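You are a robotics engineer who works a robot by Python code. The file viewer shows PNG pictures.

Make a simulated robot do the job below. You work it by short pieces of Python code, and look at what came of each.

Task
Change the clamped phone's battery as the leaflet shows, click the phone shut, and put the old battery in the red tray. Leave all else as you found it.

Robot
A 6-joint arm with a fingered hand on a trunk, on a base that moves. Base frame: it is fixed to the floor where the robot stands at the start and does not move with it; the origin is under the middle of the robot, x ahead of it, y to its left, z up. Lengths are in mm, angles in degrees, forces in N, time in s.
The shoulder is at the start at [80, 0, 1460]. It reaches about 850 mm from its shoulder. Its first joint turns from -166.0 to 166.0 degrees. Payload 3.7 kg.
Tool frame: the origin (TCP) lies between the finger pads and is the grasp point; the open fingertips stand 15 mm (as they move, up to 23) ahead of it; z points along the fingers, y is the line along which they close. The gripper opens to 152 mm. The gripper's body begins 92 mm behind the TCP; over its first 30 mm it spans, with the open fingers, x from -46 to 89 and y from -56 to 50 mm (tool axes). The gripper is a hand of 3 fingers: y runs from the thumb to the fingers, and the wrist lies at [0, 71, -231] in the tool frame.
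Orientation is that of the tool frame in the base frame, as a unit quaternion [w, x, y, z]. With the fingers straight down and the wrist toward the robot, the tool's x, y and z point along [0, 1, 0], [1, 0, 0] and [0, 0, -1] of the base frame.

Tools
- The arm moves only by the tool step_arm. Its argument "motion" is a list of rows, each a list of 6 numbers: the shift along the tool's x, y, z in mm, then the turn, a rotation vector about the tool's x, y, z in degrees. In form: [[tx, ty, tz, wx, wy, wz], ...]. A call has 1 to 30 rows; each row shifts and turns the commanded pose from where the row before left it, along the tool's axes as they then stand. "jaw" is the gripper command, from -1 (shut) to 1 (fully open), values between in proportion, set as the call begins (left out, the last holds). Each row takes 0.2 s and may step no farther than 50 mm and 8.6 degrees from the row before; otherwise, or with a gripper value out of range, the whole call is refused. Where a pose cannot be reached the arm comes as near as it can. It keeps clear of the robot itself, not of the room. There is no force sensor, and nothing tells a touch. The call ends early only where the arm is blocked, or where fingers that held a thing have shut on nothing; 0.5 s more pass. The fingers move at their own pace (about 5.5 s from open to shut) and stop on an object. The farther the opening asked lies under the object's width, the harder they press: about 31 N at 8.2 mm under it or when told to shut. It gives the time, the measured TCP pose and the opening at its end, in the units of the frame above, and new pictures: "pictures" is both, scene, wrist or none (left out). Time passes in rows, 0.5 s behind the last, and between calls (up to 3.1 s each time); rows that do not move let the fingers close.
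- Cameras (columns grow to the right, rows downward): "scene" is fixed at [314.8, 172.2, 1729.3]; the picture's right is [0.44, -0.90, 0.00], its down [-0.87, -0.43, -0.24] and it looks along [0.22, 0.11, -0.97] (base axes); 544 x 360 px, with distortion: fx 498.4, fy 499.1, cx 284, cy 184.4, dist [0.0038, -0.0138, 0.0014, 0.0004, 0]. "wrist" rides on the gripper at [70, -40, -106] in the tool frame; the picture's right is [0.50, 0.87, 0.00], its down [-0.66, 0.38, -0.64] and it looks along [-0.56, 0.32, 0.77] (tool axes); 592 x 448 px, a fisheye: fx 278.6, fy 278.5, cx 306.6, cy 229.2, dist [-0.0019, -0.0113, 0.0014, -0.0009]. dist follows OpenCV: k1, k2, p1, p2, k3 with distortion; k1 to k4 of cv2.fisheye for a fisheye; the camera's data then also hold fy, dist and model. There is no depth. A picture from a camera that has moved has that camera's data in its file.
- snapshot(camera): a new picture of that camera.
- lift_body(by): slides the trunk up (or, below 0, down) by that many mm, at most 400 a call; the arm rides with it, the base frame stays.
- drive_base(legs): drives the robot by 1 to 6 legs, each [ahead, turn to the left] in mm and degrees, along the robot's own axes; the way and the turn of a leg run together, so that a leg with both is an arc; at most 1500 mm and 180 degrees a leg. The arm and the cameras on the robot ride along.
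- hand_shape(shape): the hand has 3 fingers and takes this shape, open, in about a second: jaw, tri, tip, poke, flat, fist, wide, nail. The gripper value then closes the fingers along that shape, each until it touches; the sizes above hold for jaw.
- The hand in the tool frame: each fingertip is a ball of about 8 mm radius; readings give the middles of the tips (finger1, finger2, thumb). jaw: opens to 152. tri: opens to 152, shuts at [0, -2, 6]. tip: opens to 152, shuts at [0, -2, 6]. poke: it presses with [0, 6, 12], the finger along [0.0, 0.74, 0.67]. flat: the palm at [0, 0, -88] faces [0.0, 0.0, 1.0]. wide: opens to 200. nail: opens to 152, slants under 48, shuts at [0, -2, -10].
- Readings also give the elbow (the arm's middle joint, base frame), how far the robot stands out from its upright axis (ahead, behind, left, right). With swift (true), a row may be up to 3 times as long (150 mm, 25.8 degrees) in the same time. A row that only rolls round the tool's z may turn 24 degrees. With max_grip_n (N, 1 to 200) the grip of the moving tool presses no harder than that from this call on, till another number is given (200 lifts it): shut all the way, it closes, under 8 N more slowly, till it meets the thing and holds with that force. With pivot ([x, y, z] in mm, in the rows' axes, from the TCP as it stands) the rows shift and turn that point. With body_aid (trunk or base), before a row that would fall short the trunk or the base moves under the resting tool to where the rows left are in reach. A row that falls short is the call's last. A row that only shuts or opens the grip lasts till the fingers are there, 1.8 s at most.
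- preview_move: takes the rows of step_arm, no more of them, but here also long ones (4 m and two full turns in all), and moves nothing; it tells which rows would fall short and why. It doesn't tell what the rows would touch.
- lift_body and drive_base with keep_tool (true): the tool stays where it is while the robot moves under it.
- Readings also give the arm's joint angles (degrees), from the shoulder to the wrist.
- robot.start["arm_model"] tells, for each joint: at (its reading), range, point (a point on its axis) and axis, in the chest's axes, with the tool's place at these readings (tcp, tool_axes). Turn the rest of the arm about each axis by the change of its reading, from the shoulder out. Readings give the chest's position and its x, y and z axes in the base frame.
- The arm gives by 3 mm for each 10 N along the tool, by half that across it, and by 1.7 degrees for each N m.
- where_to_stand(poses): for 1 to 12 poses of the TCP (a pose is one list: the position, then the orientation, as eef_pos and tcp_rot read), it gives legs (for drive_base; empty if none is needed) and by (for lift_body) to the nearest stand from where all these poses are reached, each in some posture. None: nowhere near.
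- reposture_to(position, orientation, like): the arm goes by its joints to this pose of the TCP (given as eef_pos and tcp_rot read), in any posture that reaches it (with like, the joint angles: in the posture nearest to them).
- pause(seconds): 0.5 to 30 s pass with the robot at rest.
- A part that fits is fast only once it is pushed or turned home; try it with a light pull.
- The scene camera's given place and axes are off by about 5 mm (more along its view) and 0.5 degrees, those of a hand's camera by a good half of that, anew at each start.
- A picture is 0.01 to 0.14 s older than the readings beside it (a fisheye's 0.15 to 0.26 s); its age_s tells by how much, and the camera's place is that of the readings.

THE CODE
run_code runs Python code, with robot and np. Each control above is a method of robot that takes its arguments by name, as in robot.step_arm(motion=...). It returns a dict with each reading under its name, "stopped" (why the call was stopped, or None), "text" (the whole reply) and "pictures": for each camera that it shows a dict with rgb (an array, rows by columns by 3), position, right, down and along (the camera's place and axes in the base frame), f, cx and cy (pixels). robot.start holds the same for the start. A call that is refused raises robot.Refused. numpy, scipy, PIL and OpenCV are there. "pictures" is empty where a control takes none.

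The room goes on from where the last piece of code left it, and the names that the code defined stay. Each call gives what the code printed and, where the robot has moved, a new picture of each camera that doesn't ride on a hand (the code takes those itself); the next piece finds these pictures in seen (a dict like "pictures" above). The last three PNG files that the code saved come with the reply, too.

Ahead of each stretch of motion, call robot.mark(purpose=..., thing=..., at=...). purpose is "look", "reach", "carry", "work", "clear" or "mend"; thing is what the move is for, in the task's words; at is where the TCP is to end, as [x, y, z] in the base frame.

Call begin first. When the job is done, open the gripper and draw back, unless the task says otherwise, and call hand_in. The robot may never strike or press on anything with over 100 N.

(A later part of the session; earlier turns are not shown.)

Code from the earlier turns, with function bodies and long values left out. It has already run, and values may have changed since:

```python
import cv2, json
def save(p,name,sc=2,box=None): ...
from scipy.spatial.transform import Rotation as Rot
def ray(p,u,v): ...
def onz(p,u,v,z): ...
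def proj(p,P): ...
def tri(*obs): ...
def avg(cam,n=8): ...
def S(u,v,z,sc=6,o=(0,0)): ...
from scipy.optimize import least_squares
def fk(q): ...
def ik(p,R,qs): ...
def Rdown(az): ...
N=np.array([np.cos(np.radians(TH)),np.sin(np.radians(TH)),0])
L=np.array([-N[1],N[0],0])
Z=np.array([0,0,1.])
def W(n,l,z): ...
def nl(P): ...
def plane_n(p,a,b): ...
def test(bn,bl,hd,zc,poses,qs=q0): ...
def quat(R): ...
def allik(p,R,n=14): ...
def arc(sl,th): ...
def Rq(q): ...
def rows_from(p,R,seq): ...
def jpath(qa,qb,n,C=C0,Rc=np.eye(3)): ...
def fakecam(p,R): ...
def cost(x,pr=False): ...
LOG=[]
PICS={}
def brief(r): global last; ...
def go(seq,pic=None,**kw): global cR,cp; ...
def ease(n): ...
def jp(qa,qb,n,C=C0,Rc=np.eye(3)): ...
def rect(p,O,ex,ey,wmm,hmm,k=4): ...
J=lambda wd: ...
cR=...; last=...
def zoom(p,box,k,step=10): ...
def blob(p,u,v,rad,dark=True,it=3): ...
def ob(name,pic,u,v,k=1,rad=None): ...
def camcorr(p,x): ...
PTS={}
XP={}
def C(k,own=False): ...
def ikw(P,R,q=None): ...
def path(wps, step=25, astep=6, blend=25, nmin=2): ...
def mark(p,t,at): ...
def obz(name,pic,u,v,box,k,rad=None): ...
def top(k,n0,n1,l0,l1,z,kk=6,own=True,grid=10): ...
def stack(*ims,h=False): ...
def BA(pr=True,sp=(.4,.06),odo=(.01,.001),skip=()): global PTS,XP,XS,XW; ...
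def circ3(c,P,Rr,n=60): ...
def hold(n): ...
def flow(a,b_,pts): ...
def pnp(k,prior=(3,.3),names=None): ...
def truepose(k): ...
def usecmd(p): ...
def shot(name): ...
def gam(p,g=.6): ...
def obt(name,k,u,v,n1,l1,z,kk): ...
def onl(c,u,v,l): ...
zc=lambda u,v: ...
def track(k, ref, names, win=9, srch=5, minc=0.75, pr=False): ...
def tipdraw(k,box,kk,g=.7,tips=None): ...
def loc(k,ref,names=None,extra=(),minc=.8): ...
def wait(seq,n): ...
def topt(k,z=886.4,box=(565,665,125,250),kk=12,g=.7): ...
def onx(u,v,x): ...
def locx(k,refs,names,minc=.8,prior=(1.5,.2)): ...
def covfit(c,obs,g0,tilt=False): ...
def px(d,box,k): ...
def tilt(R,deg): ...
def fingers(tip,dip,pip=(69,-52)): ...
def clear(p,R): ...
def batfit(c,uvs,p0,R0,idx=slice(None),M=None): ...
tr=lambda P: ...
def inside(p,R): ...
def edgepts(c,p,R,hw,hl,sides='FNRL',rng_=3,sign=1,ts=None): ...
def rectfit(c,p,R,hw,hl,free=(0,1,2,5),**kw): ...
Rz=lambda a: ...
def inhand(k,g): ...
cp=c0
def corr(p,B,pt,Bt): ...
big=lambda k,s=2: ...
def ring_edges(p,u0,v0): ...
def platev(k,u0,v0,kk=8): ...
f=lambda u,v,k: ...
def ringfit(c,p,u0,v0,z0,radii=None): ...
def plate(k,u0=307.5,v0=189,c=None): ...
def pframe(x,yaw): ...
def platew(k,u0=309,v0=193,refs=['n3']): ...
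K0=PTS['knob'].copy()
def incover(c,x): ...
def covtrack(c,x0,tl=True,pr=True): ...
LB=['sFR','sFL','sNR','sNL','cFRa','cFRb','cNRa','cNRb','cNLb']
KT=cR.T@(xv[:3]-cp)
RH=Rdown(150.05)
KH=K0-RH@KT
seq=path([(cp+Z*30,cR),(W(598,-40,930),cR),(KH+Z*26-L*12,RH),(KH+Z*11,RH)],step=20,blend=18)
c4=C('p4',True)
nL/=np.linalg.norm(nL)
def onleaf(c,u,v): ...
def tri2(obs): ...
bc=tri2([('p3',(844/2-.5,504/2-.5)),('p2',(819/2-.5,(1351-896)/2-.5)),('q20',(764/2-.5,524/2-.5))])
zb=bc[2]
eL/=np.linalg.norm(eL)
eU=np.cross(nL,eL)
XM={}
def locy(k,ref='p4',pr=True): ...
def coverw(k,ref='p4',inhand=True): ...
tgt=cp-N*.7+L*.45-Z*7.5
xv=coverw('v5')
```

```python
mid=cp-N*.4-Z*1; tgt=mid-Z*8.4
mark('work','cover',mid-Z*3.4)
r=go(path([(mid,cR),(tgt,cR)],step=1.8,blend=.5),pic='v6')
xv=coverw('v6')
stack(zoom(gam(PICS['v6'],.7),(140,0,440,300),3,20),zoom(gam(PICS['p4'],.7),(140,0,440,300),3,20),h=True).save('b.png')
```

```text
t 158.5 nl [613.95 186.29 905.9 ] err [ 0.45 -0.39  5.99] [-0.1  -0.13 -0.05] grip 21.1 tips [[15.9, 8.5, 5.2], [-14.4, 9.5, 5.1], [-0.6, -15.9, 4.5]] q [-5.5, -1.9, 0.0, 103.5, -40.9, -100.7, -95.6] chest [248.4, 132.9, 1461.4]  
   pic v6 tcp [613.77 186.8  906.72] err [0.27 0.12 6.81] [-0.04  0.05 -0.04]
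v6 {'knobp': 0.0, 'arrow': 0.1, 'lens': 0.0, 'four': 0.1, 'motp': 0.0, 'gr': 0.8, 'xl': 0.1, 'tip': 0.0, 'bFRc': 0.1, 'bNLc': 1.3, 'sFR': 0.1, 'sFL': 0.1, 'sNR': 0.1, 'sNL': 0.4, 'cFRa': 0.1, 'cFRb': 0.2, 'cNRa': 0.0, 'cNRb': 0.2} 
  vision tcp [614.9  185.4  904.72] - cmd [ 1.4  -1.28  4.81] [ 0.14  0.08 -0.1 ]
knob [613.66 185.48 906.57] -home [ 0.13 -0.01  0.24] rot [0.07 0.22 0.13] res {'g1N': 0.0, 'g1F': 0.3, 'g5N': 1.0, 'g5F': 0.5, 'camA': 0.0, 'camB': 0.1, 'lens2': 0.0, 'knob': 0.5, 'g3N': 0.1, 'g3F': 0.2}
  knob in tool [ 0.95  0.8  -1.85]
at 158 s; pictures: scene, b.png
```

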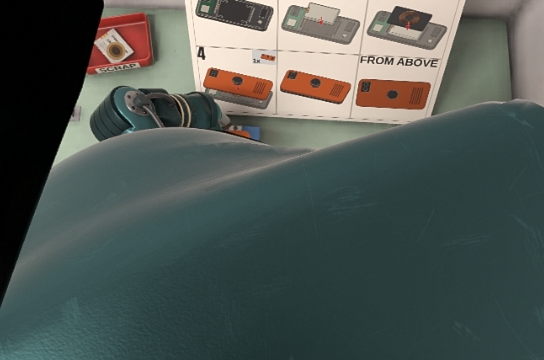

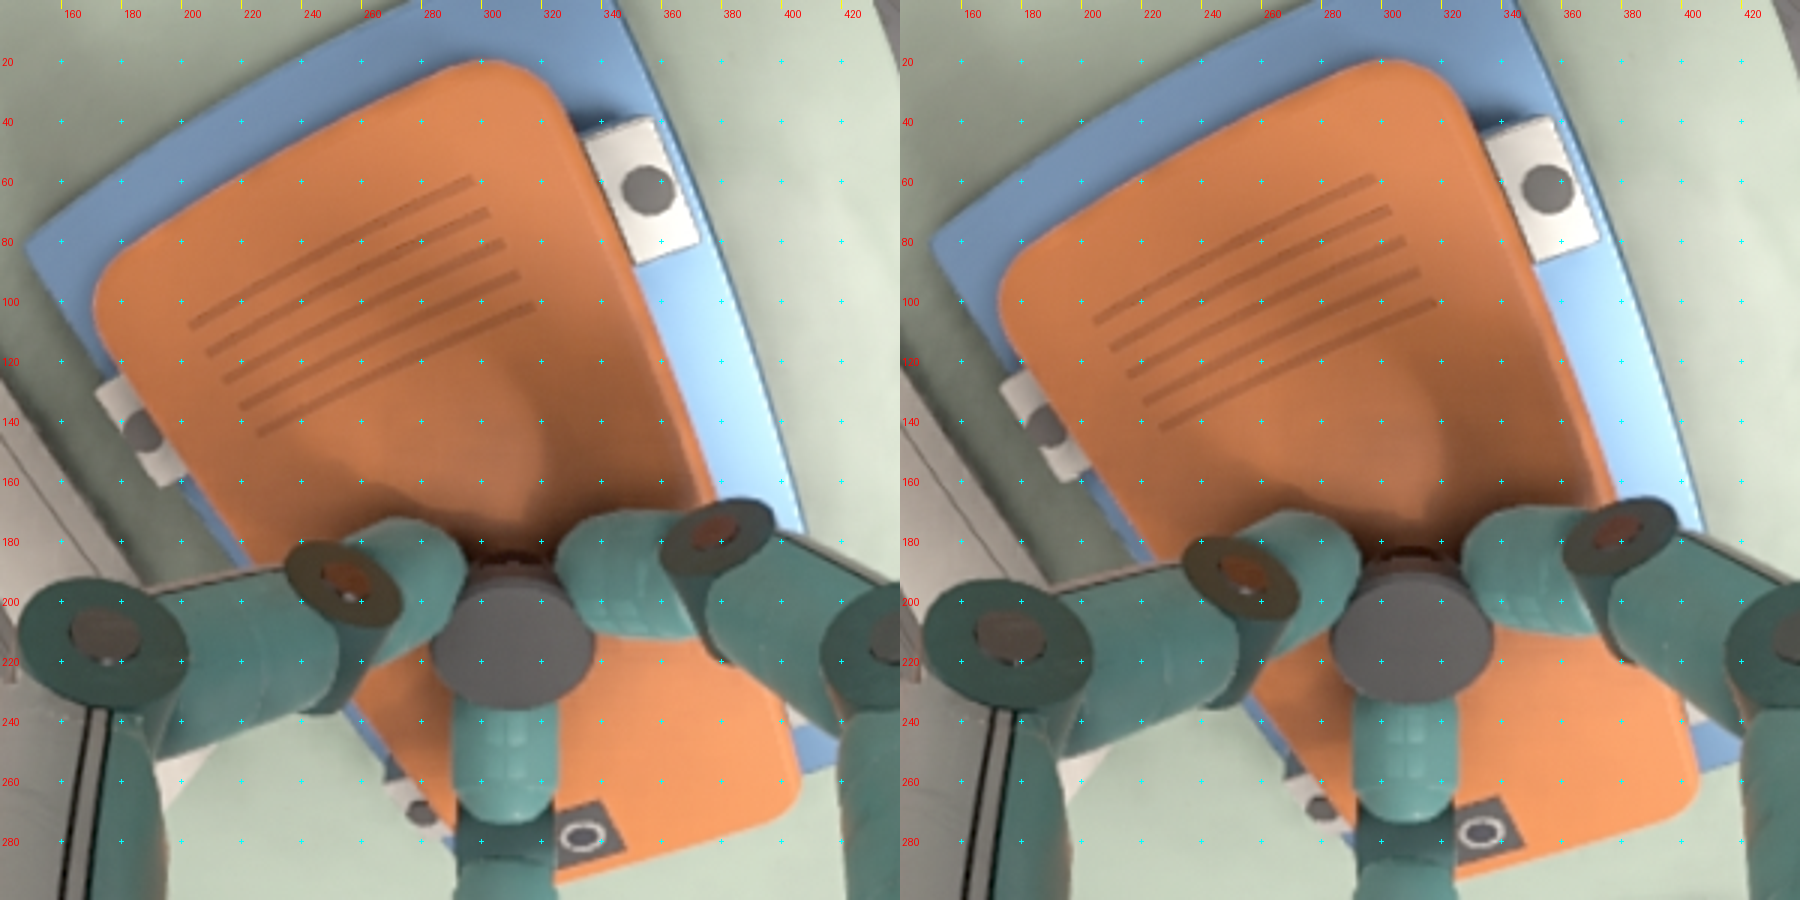

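```python
r=go(path([(cp-Z*3.5,cR)],step=2),pic='v7')
xv=coverw('v7')
tgt=cp.copy(); tgt[2]=907.3
r=go(path([(tgt,cR)],step=2.5),pic='v8')
xv=coverw('v8')
```

```text
t 159.4 nl [613.86 186.33 905.8 ] err [ 0.36 -0.35  9.39] [-0.2  -0.25 -0.21] grip 21.2 tips [[15.9, 8.5, 5.2], [-14.4, 9.5, 5.1], [-0.6, -15.9, 4.5]] q [-5.6, -1.9, 0.0, 103.5, -41.0, -100.6, -95.5] chest [248.2, 132.4, 1461.4]  
   pic v7 tcp [614.2  186.43 905.85] err [ 0.7  -0.25  9.44] [-0.13 -0.21 -0.07]
v7 {'gr': 0.1, 'bNLc': 0.3, 'sNR': 0.2, 'sNL': 1.2, 'cNRa': 0.2, 'cNRb': 0.1, 'cNLb': 0.5} 
  vision tcp [615.25 185.59 903.55] - cmd [ 1.76 -1.09  7.14] [0.44 1.42 0.14]
knob [614.1  185.65 905.53] -home [ 0.56  0.15 -0.8 ] rot [0.34 1.71 0.37] res {'g1N': 0.1, 'g1F': 0.3, 'g5N': 0.8, 'g5F': 0.4, 'camA': 0.1, 'camB': 0.1, 'lens2': 0.0, 'knob': 0.6, 'g3N': 0.1, 'g3F': 0.3}
  knob in tool [ 0.93  0.77 -1.96]
t 160.9 nl [613.95 186.29 906.  ] err [ 0.45 -0.39 -1.3 ] [-0.11 -0.01 -0.05] grip 21.1 tips [[15.9, 8.5, 5.2], [-14.4, 9.5, 5.1], [-0.6, -15.9, 4.5]] q [-5.4, -2.1, 0.0, 104.1, -40.8, -100.8, -95.9] chest [250.6, 135.0, 1460.3]  
   pic v8 tcp [615.2  187.15 905.14] err [ 1.7   0.46 -2.16] [-0.07  0.13 -0.02]
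v8 {'knobp': 0.1, 'arrow': 0.1, 'lens': 0.0, 'four': 0.1, 'motp': 0.1, 'gr': 0.0, 'xl': 0.0, 'tip': 0.1, 'bFRc': 0.3, 'bNLc': 1.0, 'sFR': 0.2, 'sFL': 0.1, 'sNR': 0.1, 'sNL': 0.8, 'cFRa': 0.3, 'cFRb': 0.4, 'cNRa': 0.1, 'cNRb': 0.1, 'cNLb': 1.2} 
  vision tcp [614.95 185.33 904.9 ] - cmd [ 1.46 -1.35 -2.4 ] [ 0.15  0.34 -0.08]
knob [613.62 185.45 906.66] -home [ 0.09 -0.04  0.33] rot [0.07 0.14 0.16] res {'g1N': 0.1, 'g1F': 0.2, 'g5N': 0.9, 'g5F': 0.7, 'camA': 0.0, 'camB': 0.1, 'lens2': 0.0, 'knob': 0.4, 'g3N': 0.1, 'g3F': 0.4}
  knob in tool [ 1.02  0.89 -1.75]
at 161 s; pictures: scene
```

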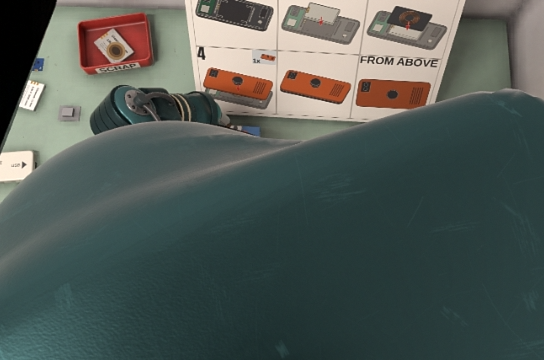

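```python
XP['v7']=XP['v6']*1.5; coverw('v7')
coverw('p5')
for k in ['n6','b5','b9','o9','e6','j1','q20']:
    if k in XP: print(k,nl(truepose(k)[0]-PICS[k]['cp']))
for r_ in LOG[-8:]: print(r_['time'],r_['chest position'],r_['chest axes'][2])
for r_ in LOG[2:7]: print(r_['time'],r_['chest position'],r_['chest axes'][2])
```

```text
v7 {'knobp': 0.0, 'arrow': 0.1, 'lens': 0.0, 'four': 0.1, 'motp': 0.1, 'gr': 0.3, 'xl': 0.1, 'tip': 0.1, 'bFRc': 0.1, 'bNLc': 1.0, 'sFR': 0.2, 'sFL': 0.1, 'sNR': 0.1, 'sNL': 0.7, 'cFRa': 0.1, 'cFRb': 0.1, 'cNRa': 0.0, 'cNRb': 0.2, 'cNLb': 1.4} 
  vision tcp [614.89 185.39 904.8 ] - cmd [ 1.39 -1.29  8.39] [ 0.19  0.02 -0.1 ]
knob [613.68 185.46 906.73] -home [ 0.15 -0.03  0.4 ] rot [0.11 0.32 0.13] res {'g1N': 0.0, 'g1F': 0.3, 'g5N': 0.7, 'g5F': 0.4, 'camA': 0.0, 'camB': 0.1, 'lens2': 0.0, 'knob': 0.4, 'g3N': 0.1, 'g3F': 0.3}
  knob in tool [ 0.93  0.77 -1.93]
p5 {'knobp': 0.1, 'arrow': 0.1, 'lens': 0.1, 'four': 0.1, 'motp': 0.1, 'gr': 2.2, 'xl': 0.1, 'tip': 0.1, 'bFRc': 0.3, 'sNR': 0.1, 'cNRa': 0.1, 'cNRb': 0.1} 
  vision tcp [613.77 187.68 917.64] - cmd [-0.46  0.65 -3.16] [0.1  0.11 0.2 ]
knob [612.09 187.86 918.94] -home [-1.44  2.37 12.61] rot [-0.15 -0.33  0.38] res {'g1N': 0.1, 'g1F': 0.3, 'g5N': 1.1, 'g5F': 0.8, 'camA': 0.1, 'camB': 0.0, 'lens2': 0.1, 'knob': 0.4, 'g3N': 0.2, 'g3F': 0.2}
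  knob in tool [ 1.24  1.14 -1.29]
n6 [ 0.54  0.18 -1.03]
b5 [-0.01  0.7  -0.89]
b9 [-0.03  1.11  0.09]
j1 [ 1.2   0.75 -1.14]
q20 [ 0.48 -0.84 -1.09]
148.7 [249.4, 134.0, 1461.1] [0.0, 0.0, 1.0]
149.7 [249.4, 134.0, 1461.2] [0.0001, 0.0, 1.0]
151.2 [249.4, 134.2, 1461.1] [0.0, 0.0001, 1.0]
155.5 [249.4, 134.2, 1461.2] [0.0001, 0.0001, 1.0]
156.8 [249.4, 134.1, 1461.1] [0.0, 0.0, 1.0]
158.5 [248.4, 132.9, 1461.4] [-0.0004, -0.0011, 1.0]
159.4 [248.2, 132.4, 1461.4] [-0.0006, -0.0015, 1.0]
160.9 [250.6, 135.0, 1460.3] [0.0005, 0.0006, 1.0]
12.8 [249.6, 135.1, 1459.5] [0.0, 0.0001, 1.0]
14.2 [249.3, 132.8, 1459.6] [-0.0002, -0.0006, 1.0]
15.7 [249.6, 134.1, 1459.6] [0.0005, -0.0006, 1.0]
17.2 [248.3, 134.3, 1460.9] [-0.0003, 0.0, 1.0]
21.3 [248.7, 134.2, 1460.9] [0.0, 0.0, 1.0]
at 161 s; pictures: none, as the robot has not moved
```

```python
r=robot.pause(seconds=0.8); brief(r); print(r['chest axes'])
shot('v9'); XP['v9']=XP['v8'].copy(); xv=coverw('v9')
for r_ in LOG[-32:]: print(r_['time'],r_['chest position'],r_['chest axes'][2])
```

```text
t 161.7 nl [614.04 186.25 906.2 ] err [ 0.54 -0.43 -1.1 ] [-0.11 -0.01 -0.05] grip 20.5 tips [[15.9, 8.5, 5.2], [-14.4, 9.5, 5.1], [-0.6, -15.9, 4.5]] q [-5.5, -2.1, 0.0, 104.0, -40.9, -100.8, -95.8] chest [250.4, 134.9, 1460.4]  
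[[0.5442, 0.839, -0.0006], [-0.839, 0.5442, 0.0], [0.0004, 0.0005, 1.0]]
   pic v9 tcp [615.37 186.86 906.05] err [ 1.87  0.18 -1.25] [-0.1   0.03 -0.15]
v9 {'knobp': 0.0, 'arrow': 0.0, 'lens': 0.1, 'four': 0.0, 'motp': 0.0, 'gr': 0.3, 'xl': 0.1, 'tip': 0.1, 'bFRc': 0.1, 'bNLc': 1.5, 'sFR': 0.1, 'sFL': 0.2, 'sNR': 0.1, 'sNL': 1.4, 'cFRa': 0.1, 'cFRb': 0.2, 'cNRa': 0.1, 'cNRb': 0.1, 'cNLb': 1.6} 
  vision tcp [615.06 185.3  905.1 ] - cmd [ 1.56 -1.38 -2.2 ] [ 0.16  0.34 -0.1 ]
knob [613.6  185.47 906.8 ] -home [ 0.07 -0.02  0.47] rot [0.05 0.13 0.1 ] res {'g1N': 0.1, 'g1F': 0.2, 'g5N': 1.0, 'g5F': 0.6, 'camA': 0.1, 'camB': 0.0, 'lens2': 0.1, 'knob': 0.5, 'g3N': 0.1, 'g3F': 0.3}
  knob in tool [ 1.09  1.01 -1.69]
110.7 [247.8, 133.9, 1459.7] [-0.0001, -0.0004, 1.0]
112.4 [249.3, 133.5, 1459.5] [-0.0008, -0.0013, 1.0]
114.3 [249.9, 134.9, 1460.6] [0.0001, 0.0002, 1.0]
117.9 [249.9, 134.7, 1460.7] [0.0, 0.0, 1.0]
119.0 [250.0, 134.6, 1460.6] [0.0001, 0.0, 1.0]
119.8 [249.9, 134.6, 1460.6] [0.0, 0.0, 1.0]
123.0 [250.0, 134.6, 1460.6] [0.0001, -0.0001, 1.0]
125.6 [249.9, 134.6, 1460.6] [0.0, 0.0, 1.0]
126.9 [249.8, 134.7, 1460.6] [0.0, 0.0, 1.0]
127.5 [249.8, 134.7, 1460.6] [0.0, 0.0, 1.0]
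128.2 [249.8, 134.7, 1460.6] [0.0, 0.0, 1.0]
128.9 [249.9, 134.6, 1460.6] [0.0, 0.0, 1.0]
129.9 [249.9, 134.7, 1460.7] [0.0, 0.0, 1.0]
131.3 [249.6, 134.7, 1460.7] [-0.0001, 0.0, 1.0]
131.8 [249.7, 134.7, 1460.7] [-0.0001, 0.0, 1.0]
132.8 [249.8, 134.7, 1460.6] [0.0, 0.0, 1.0]
136.9 [249.9, 134.8, 1460.7] [0.0001, 0.0001, 1.0]
138.1 [249.7, 134.6, 1460.6] [-0.0001, -0.0001, 1.0]
139.1 [248.6, 135.6, 1459.9] [-0.0006, -0.0002, 1.0]
140.2 [248.2, 133.3, 1460.2] [-0.0008, -0.0007, 1.0]
142.4 [249.2, 134.0, 1461.1] [-0.0001, 0.0, 1.0]
143.3 [249.4, 133.9, 1461.1] [0.0, -0.0001, 1.0]
144.2 [249.3, 134.1, 1461.1] [0.0, 0.0, 1.0]
148.7 [249.4, 134.0, 1461.1] [0.0, 0.0, 1.0]
149.7 [249.4, 134.0, 1461.2] [0.0001, 0.0, 1.0]
151.2 [249.4, 134.2, 1461.1] [0.0, 0.0001, 1.0]
155.5 [249.4, 134.2, 1461.2] [0.0001, 0.0001, 1.0]
156.8 [249.4, 134.1, 1461.1] [0.0, 0.0, 1.0]
158.5 [248.4, 132.9, 1461.4] [-0.0004, -0.0011, 1.0]
159.4 [248.2, 132.4, 1461.4] [-0.0006, -0.0015, 1.0]
160.9 [250.6, 135.0, 1460.3] [0.0005, 0.0006, 1.0]
161.7 [250.4, 134.9, 1460.4] [0.0004, 0.0005, 1.0]
at 162 s; pictures: scene
```

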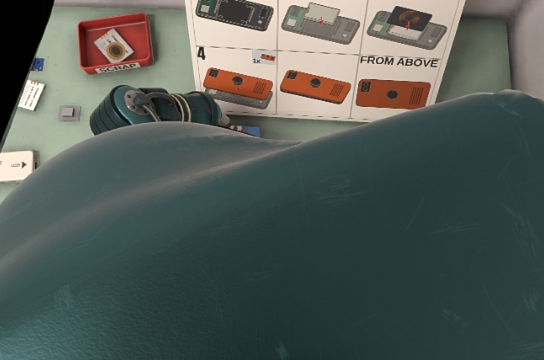

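```python
end=W(585,205,1010)
mark('clear','cover',end)
t0=cp-Z*1.8
r=go([(t0,cR)]*4,jaw=J(56))
seq=path([(t0+Z*40,cR),(end,cR)],step=14,blend=15)
print(robot.preview_move(motion=rows_from(cp,cR,seq))['text'][:22], r['fingertips'])
if min(np.hypot(t[0],t[1]) for t in r['fingertips'])>25:
    r=go(seq,pic='z1',jaw=J(100))
else: shot('z1')
big('z1').save('a.png')
```

```text
t 163.0 nl [614.49 186.27 907.6 ] err [ 0.99 -0.41  2.1 ] [ 0.    0.   -0.05] grip 55.4 tips [[30.8, 18.1, 6.4], [-31.0, 18.2, 6.0], [1.0, -35.5, 6.1]] q [-5.5, -2.0, 0.0, 104.2, -40.8, -100.9, -96.0] chest [250.0, 133.2, 1460.3]  
would fall short: row  [[30.8, 18.1, 6.4], [-31.0, 18.2, 6.0], [1.0, -35.5, 6.1]]
t 164.7 nl [599.15 196.82 981.4 ] err [ 14.15  -8.18 -28.6 ] [ 0.02 -0.23  0.36] grip 98.0 tips [[50.4, 28.2, 6.5], [-50.3, 28.7, 5.9], [-0.2, -58.1, 6.0]] q [-9.3, -0.4, 0.0, 119.0, -45.0, -115.0, -105.2] chest [250.0, 133.3, 1460.2]  
   pic z1 tcp [598.59 197.41 981.61] err [ 13.59  -7.59 -28.39] [-0.08 -0.2   0.34]
at 165 s; pictures: scene, a.png
```

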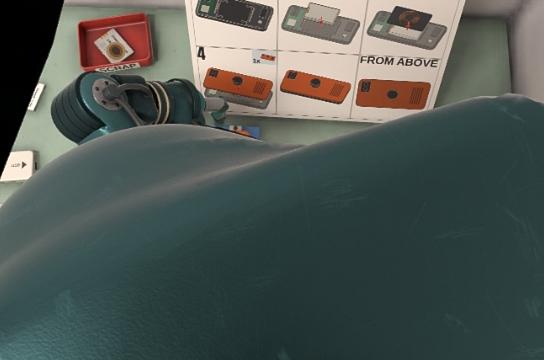

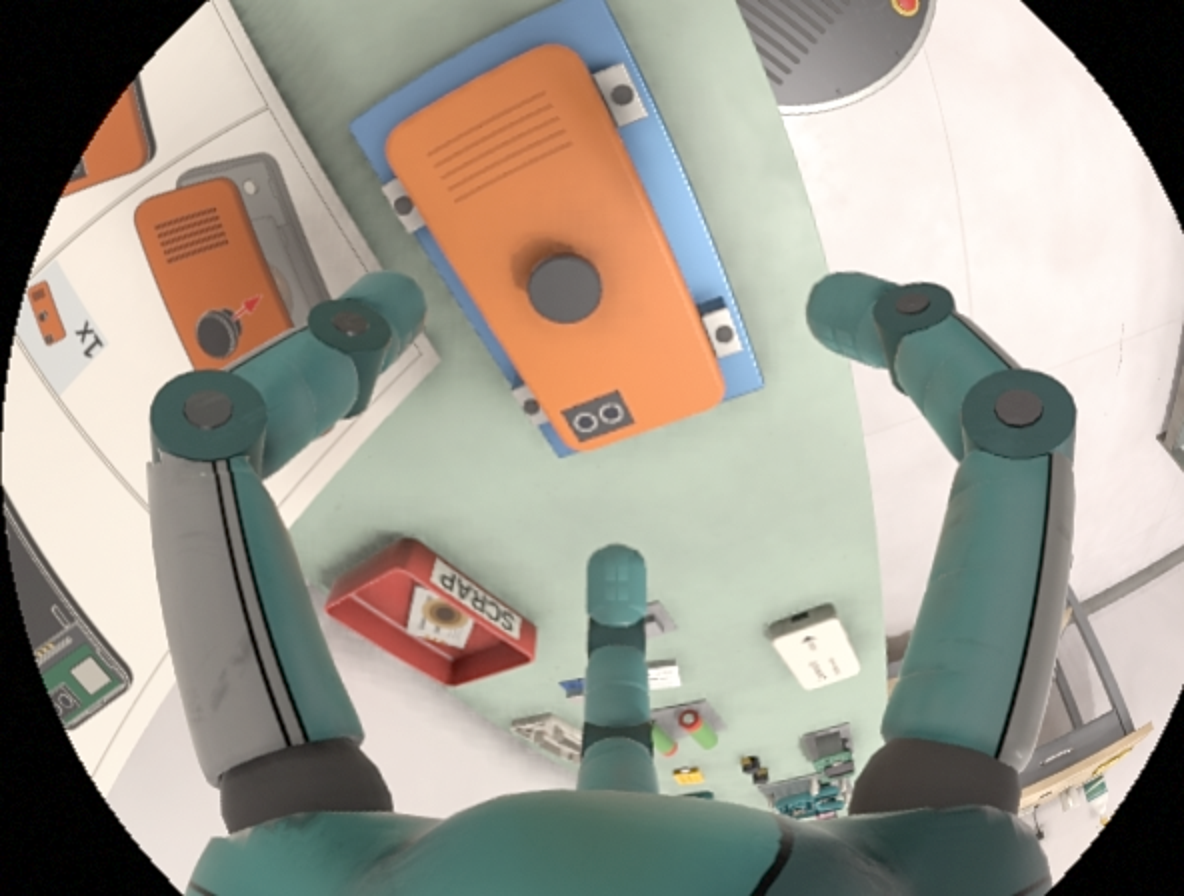

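```python
print(last['text'][:300])
cp=np.array(last['eef_pos'],float); shot('z2')
locy('z2','p2'); locy('z2','p2'); x=covtrack(C('z2',True),np.r_[K0,0,0,0])
stack(top('z2',550,680,90,290,891,5),top('p2',550,680,90,290,891,5)).save('a.png')
s_=robot.snapshot(camera='scene')['pictures']['scene']
stack(zoom(s_,(0,0,240,200),4,50),zoom(robot.start['pictures']['scene'],(0,0,240,200),4,50),h=True).save('b.png')
stack(zoom(gam(PICS['z2'],.8),(150,255,290,355),8,50)).save('c.png')
```

```text
time: 164.7
eef_pos: [467.3, 423.5, 981.4]
tcp_rot: [0.002, -0.503, 0.864, 0.0]
grip_width: 98.0
shape: jaw
fingertips: [[50.4, 28.2, 6.5], [-50.3, 28.7, 5.9], [-0.2, -58.1, 6.0]]
joint angles: [-9.3, -0.4, 0.0, 119.0, -45.0, -115.0, -105.2]
elbow: [305.2, 233.0, 1118.3]
out of reach, approached as 
   pic z2 tcp [598.59 197.41 981.61] err [-0.56  0.59  0.21] [-0.08 -0.2   0.34]
z2 {'motp': 0.1, 'gr': 1.4, 'xl': 0.1, 'tip': 0.2, 'bFRc': 0.4, 'bNLc': 0.3, 'sFR': 0.1, 'sFL': 0.3, 'sNR': 0.1, 'cFRa': 0.2, 'cFRb': 0.1} 
  vision tcp [598.47 196.25 979.85] - cmd [-0.69 -0.57 -1.55] [ 0.19 -0.73  0.03]
z2 {'motp': 0.1, 'gr': 1.4, 'xl': 0.1, 'tip': 0.2, 'bFRc': 0.4, 'bNLc': 0.3, 'sFR': 0.1, 'sFL': 0.3, 'sNR': 0.1, 'cFRa': 0.2, 'cFRb': 0.1} 
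  vision tcp [598.46 196.25 979.85] - cmd [-0.69 -0.57 -1.55] [ 0.19 -0.73  0.04]
knob [613.57 186.04 906.84] -home [0.03 0.55 0.51] rot [-1.37  0.8  -0.57] res {'g1F': 0.1, 'camA': 0.1, 'camB': 0.1, 'lens2': 0.1, 'g3F': 0.1}
at 165 s; pictures: a.png, b.png, c.png
```

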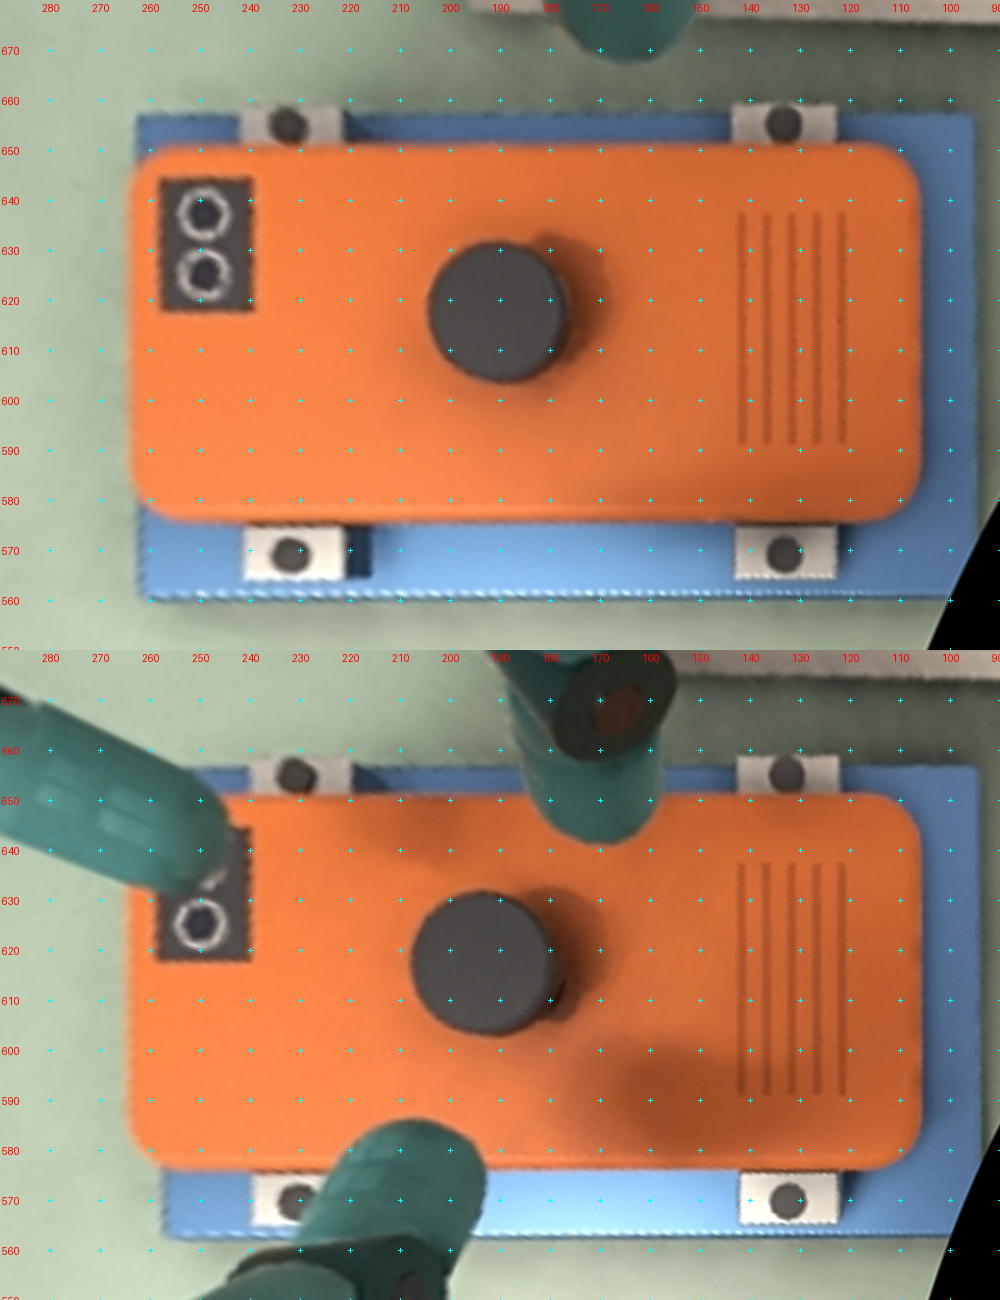

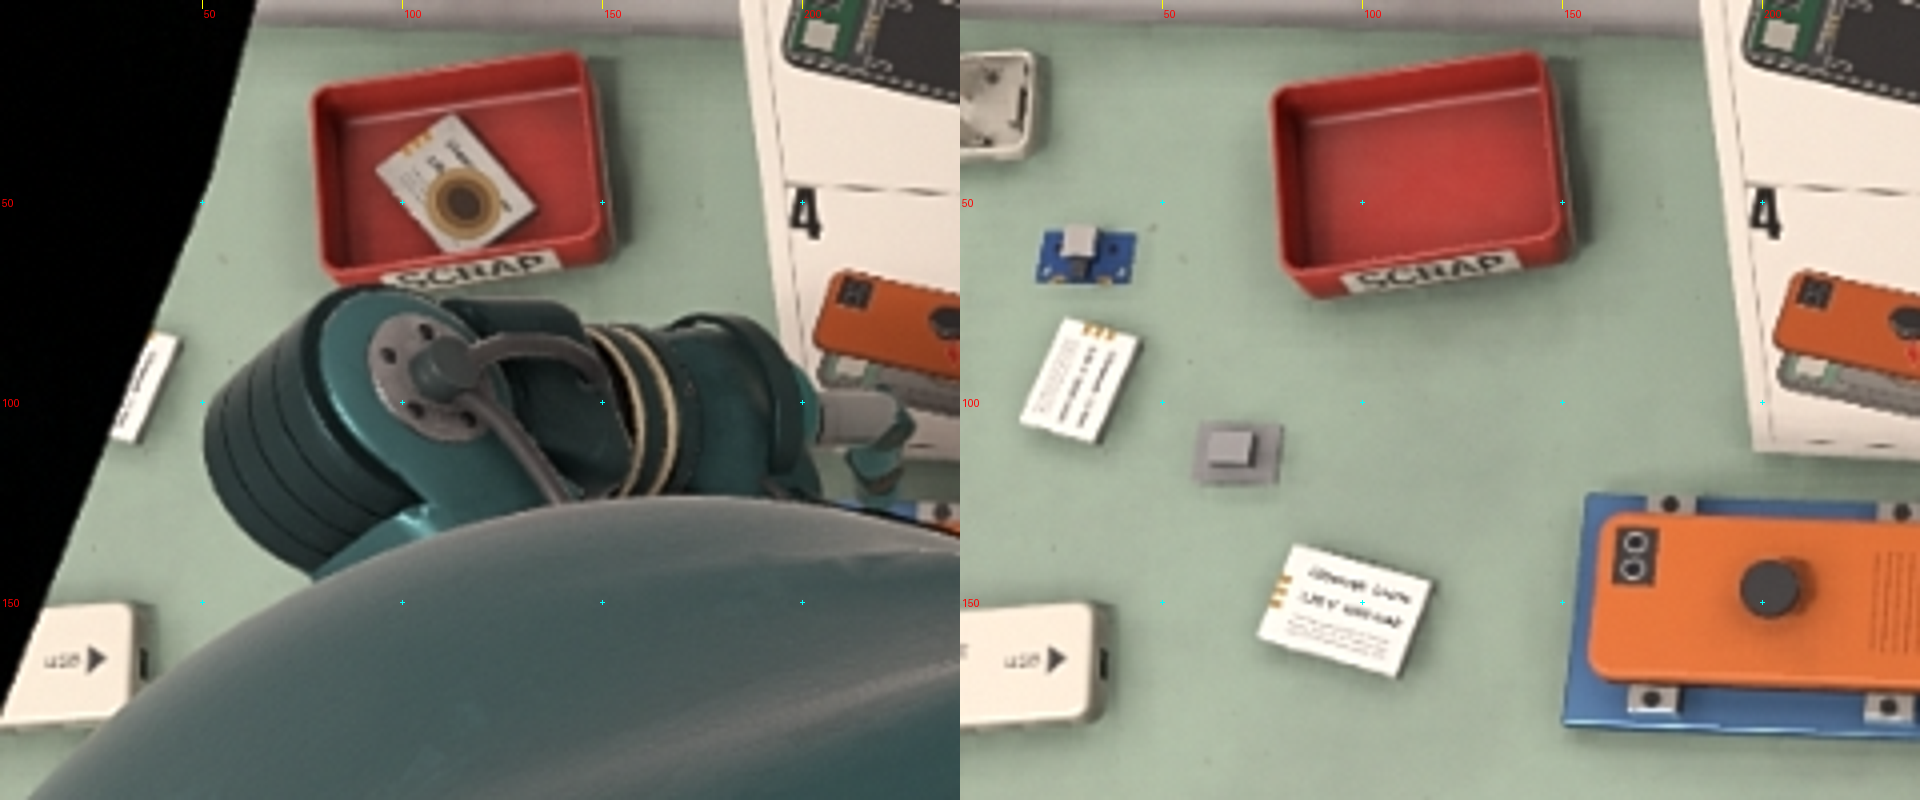

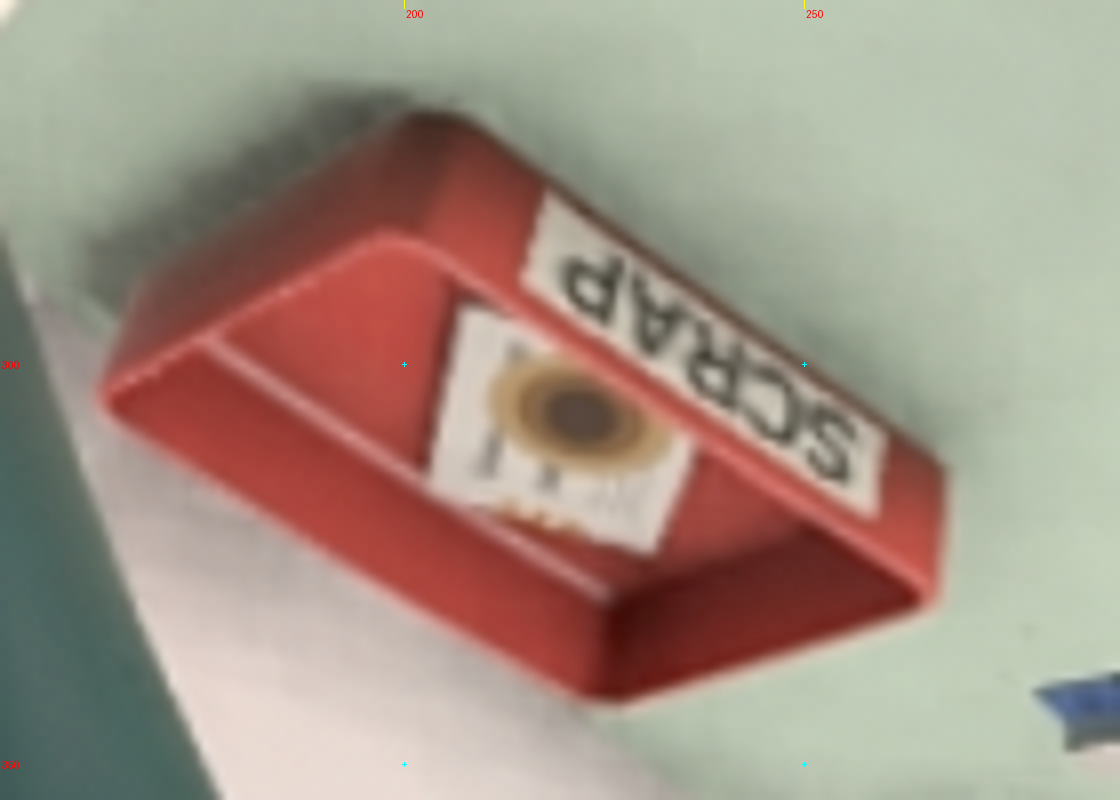

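Request:
hand_in()

```text
Handed in.
```

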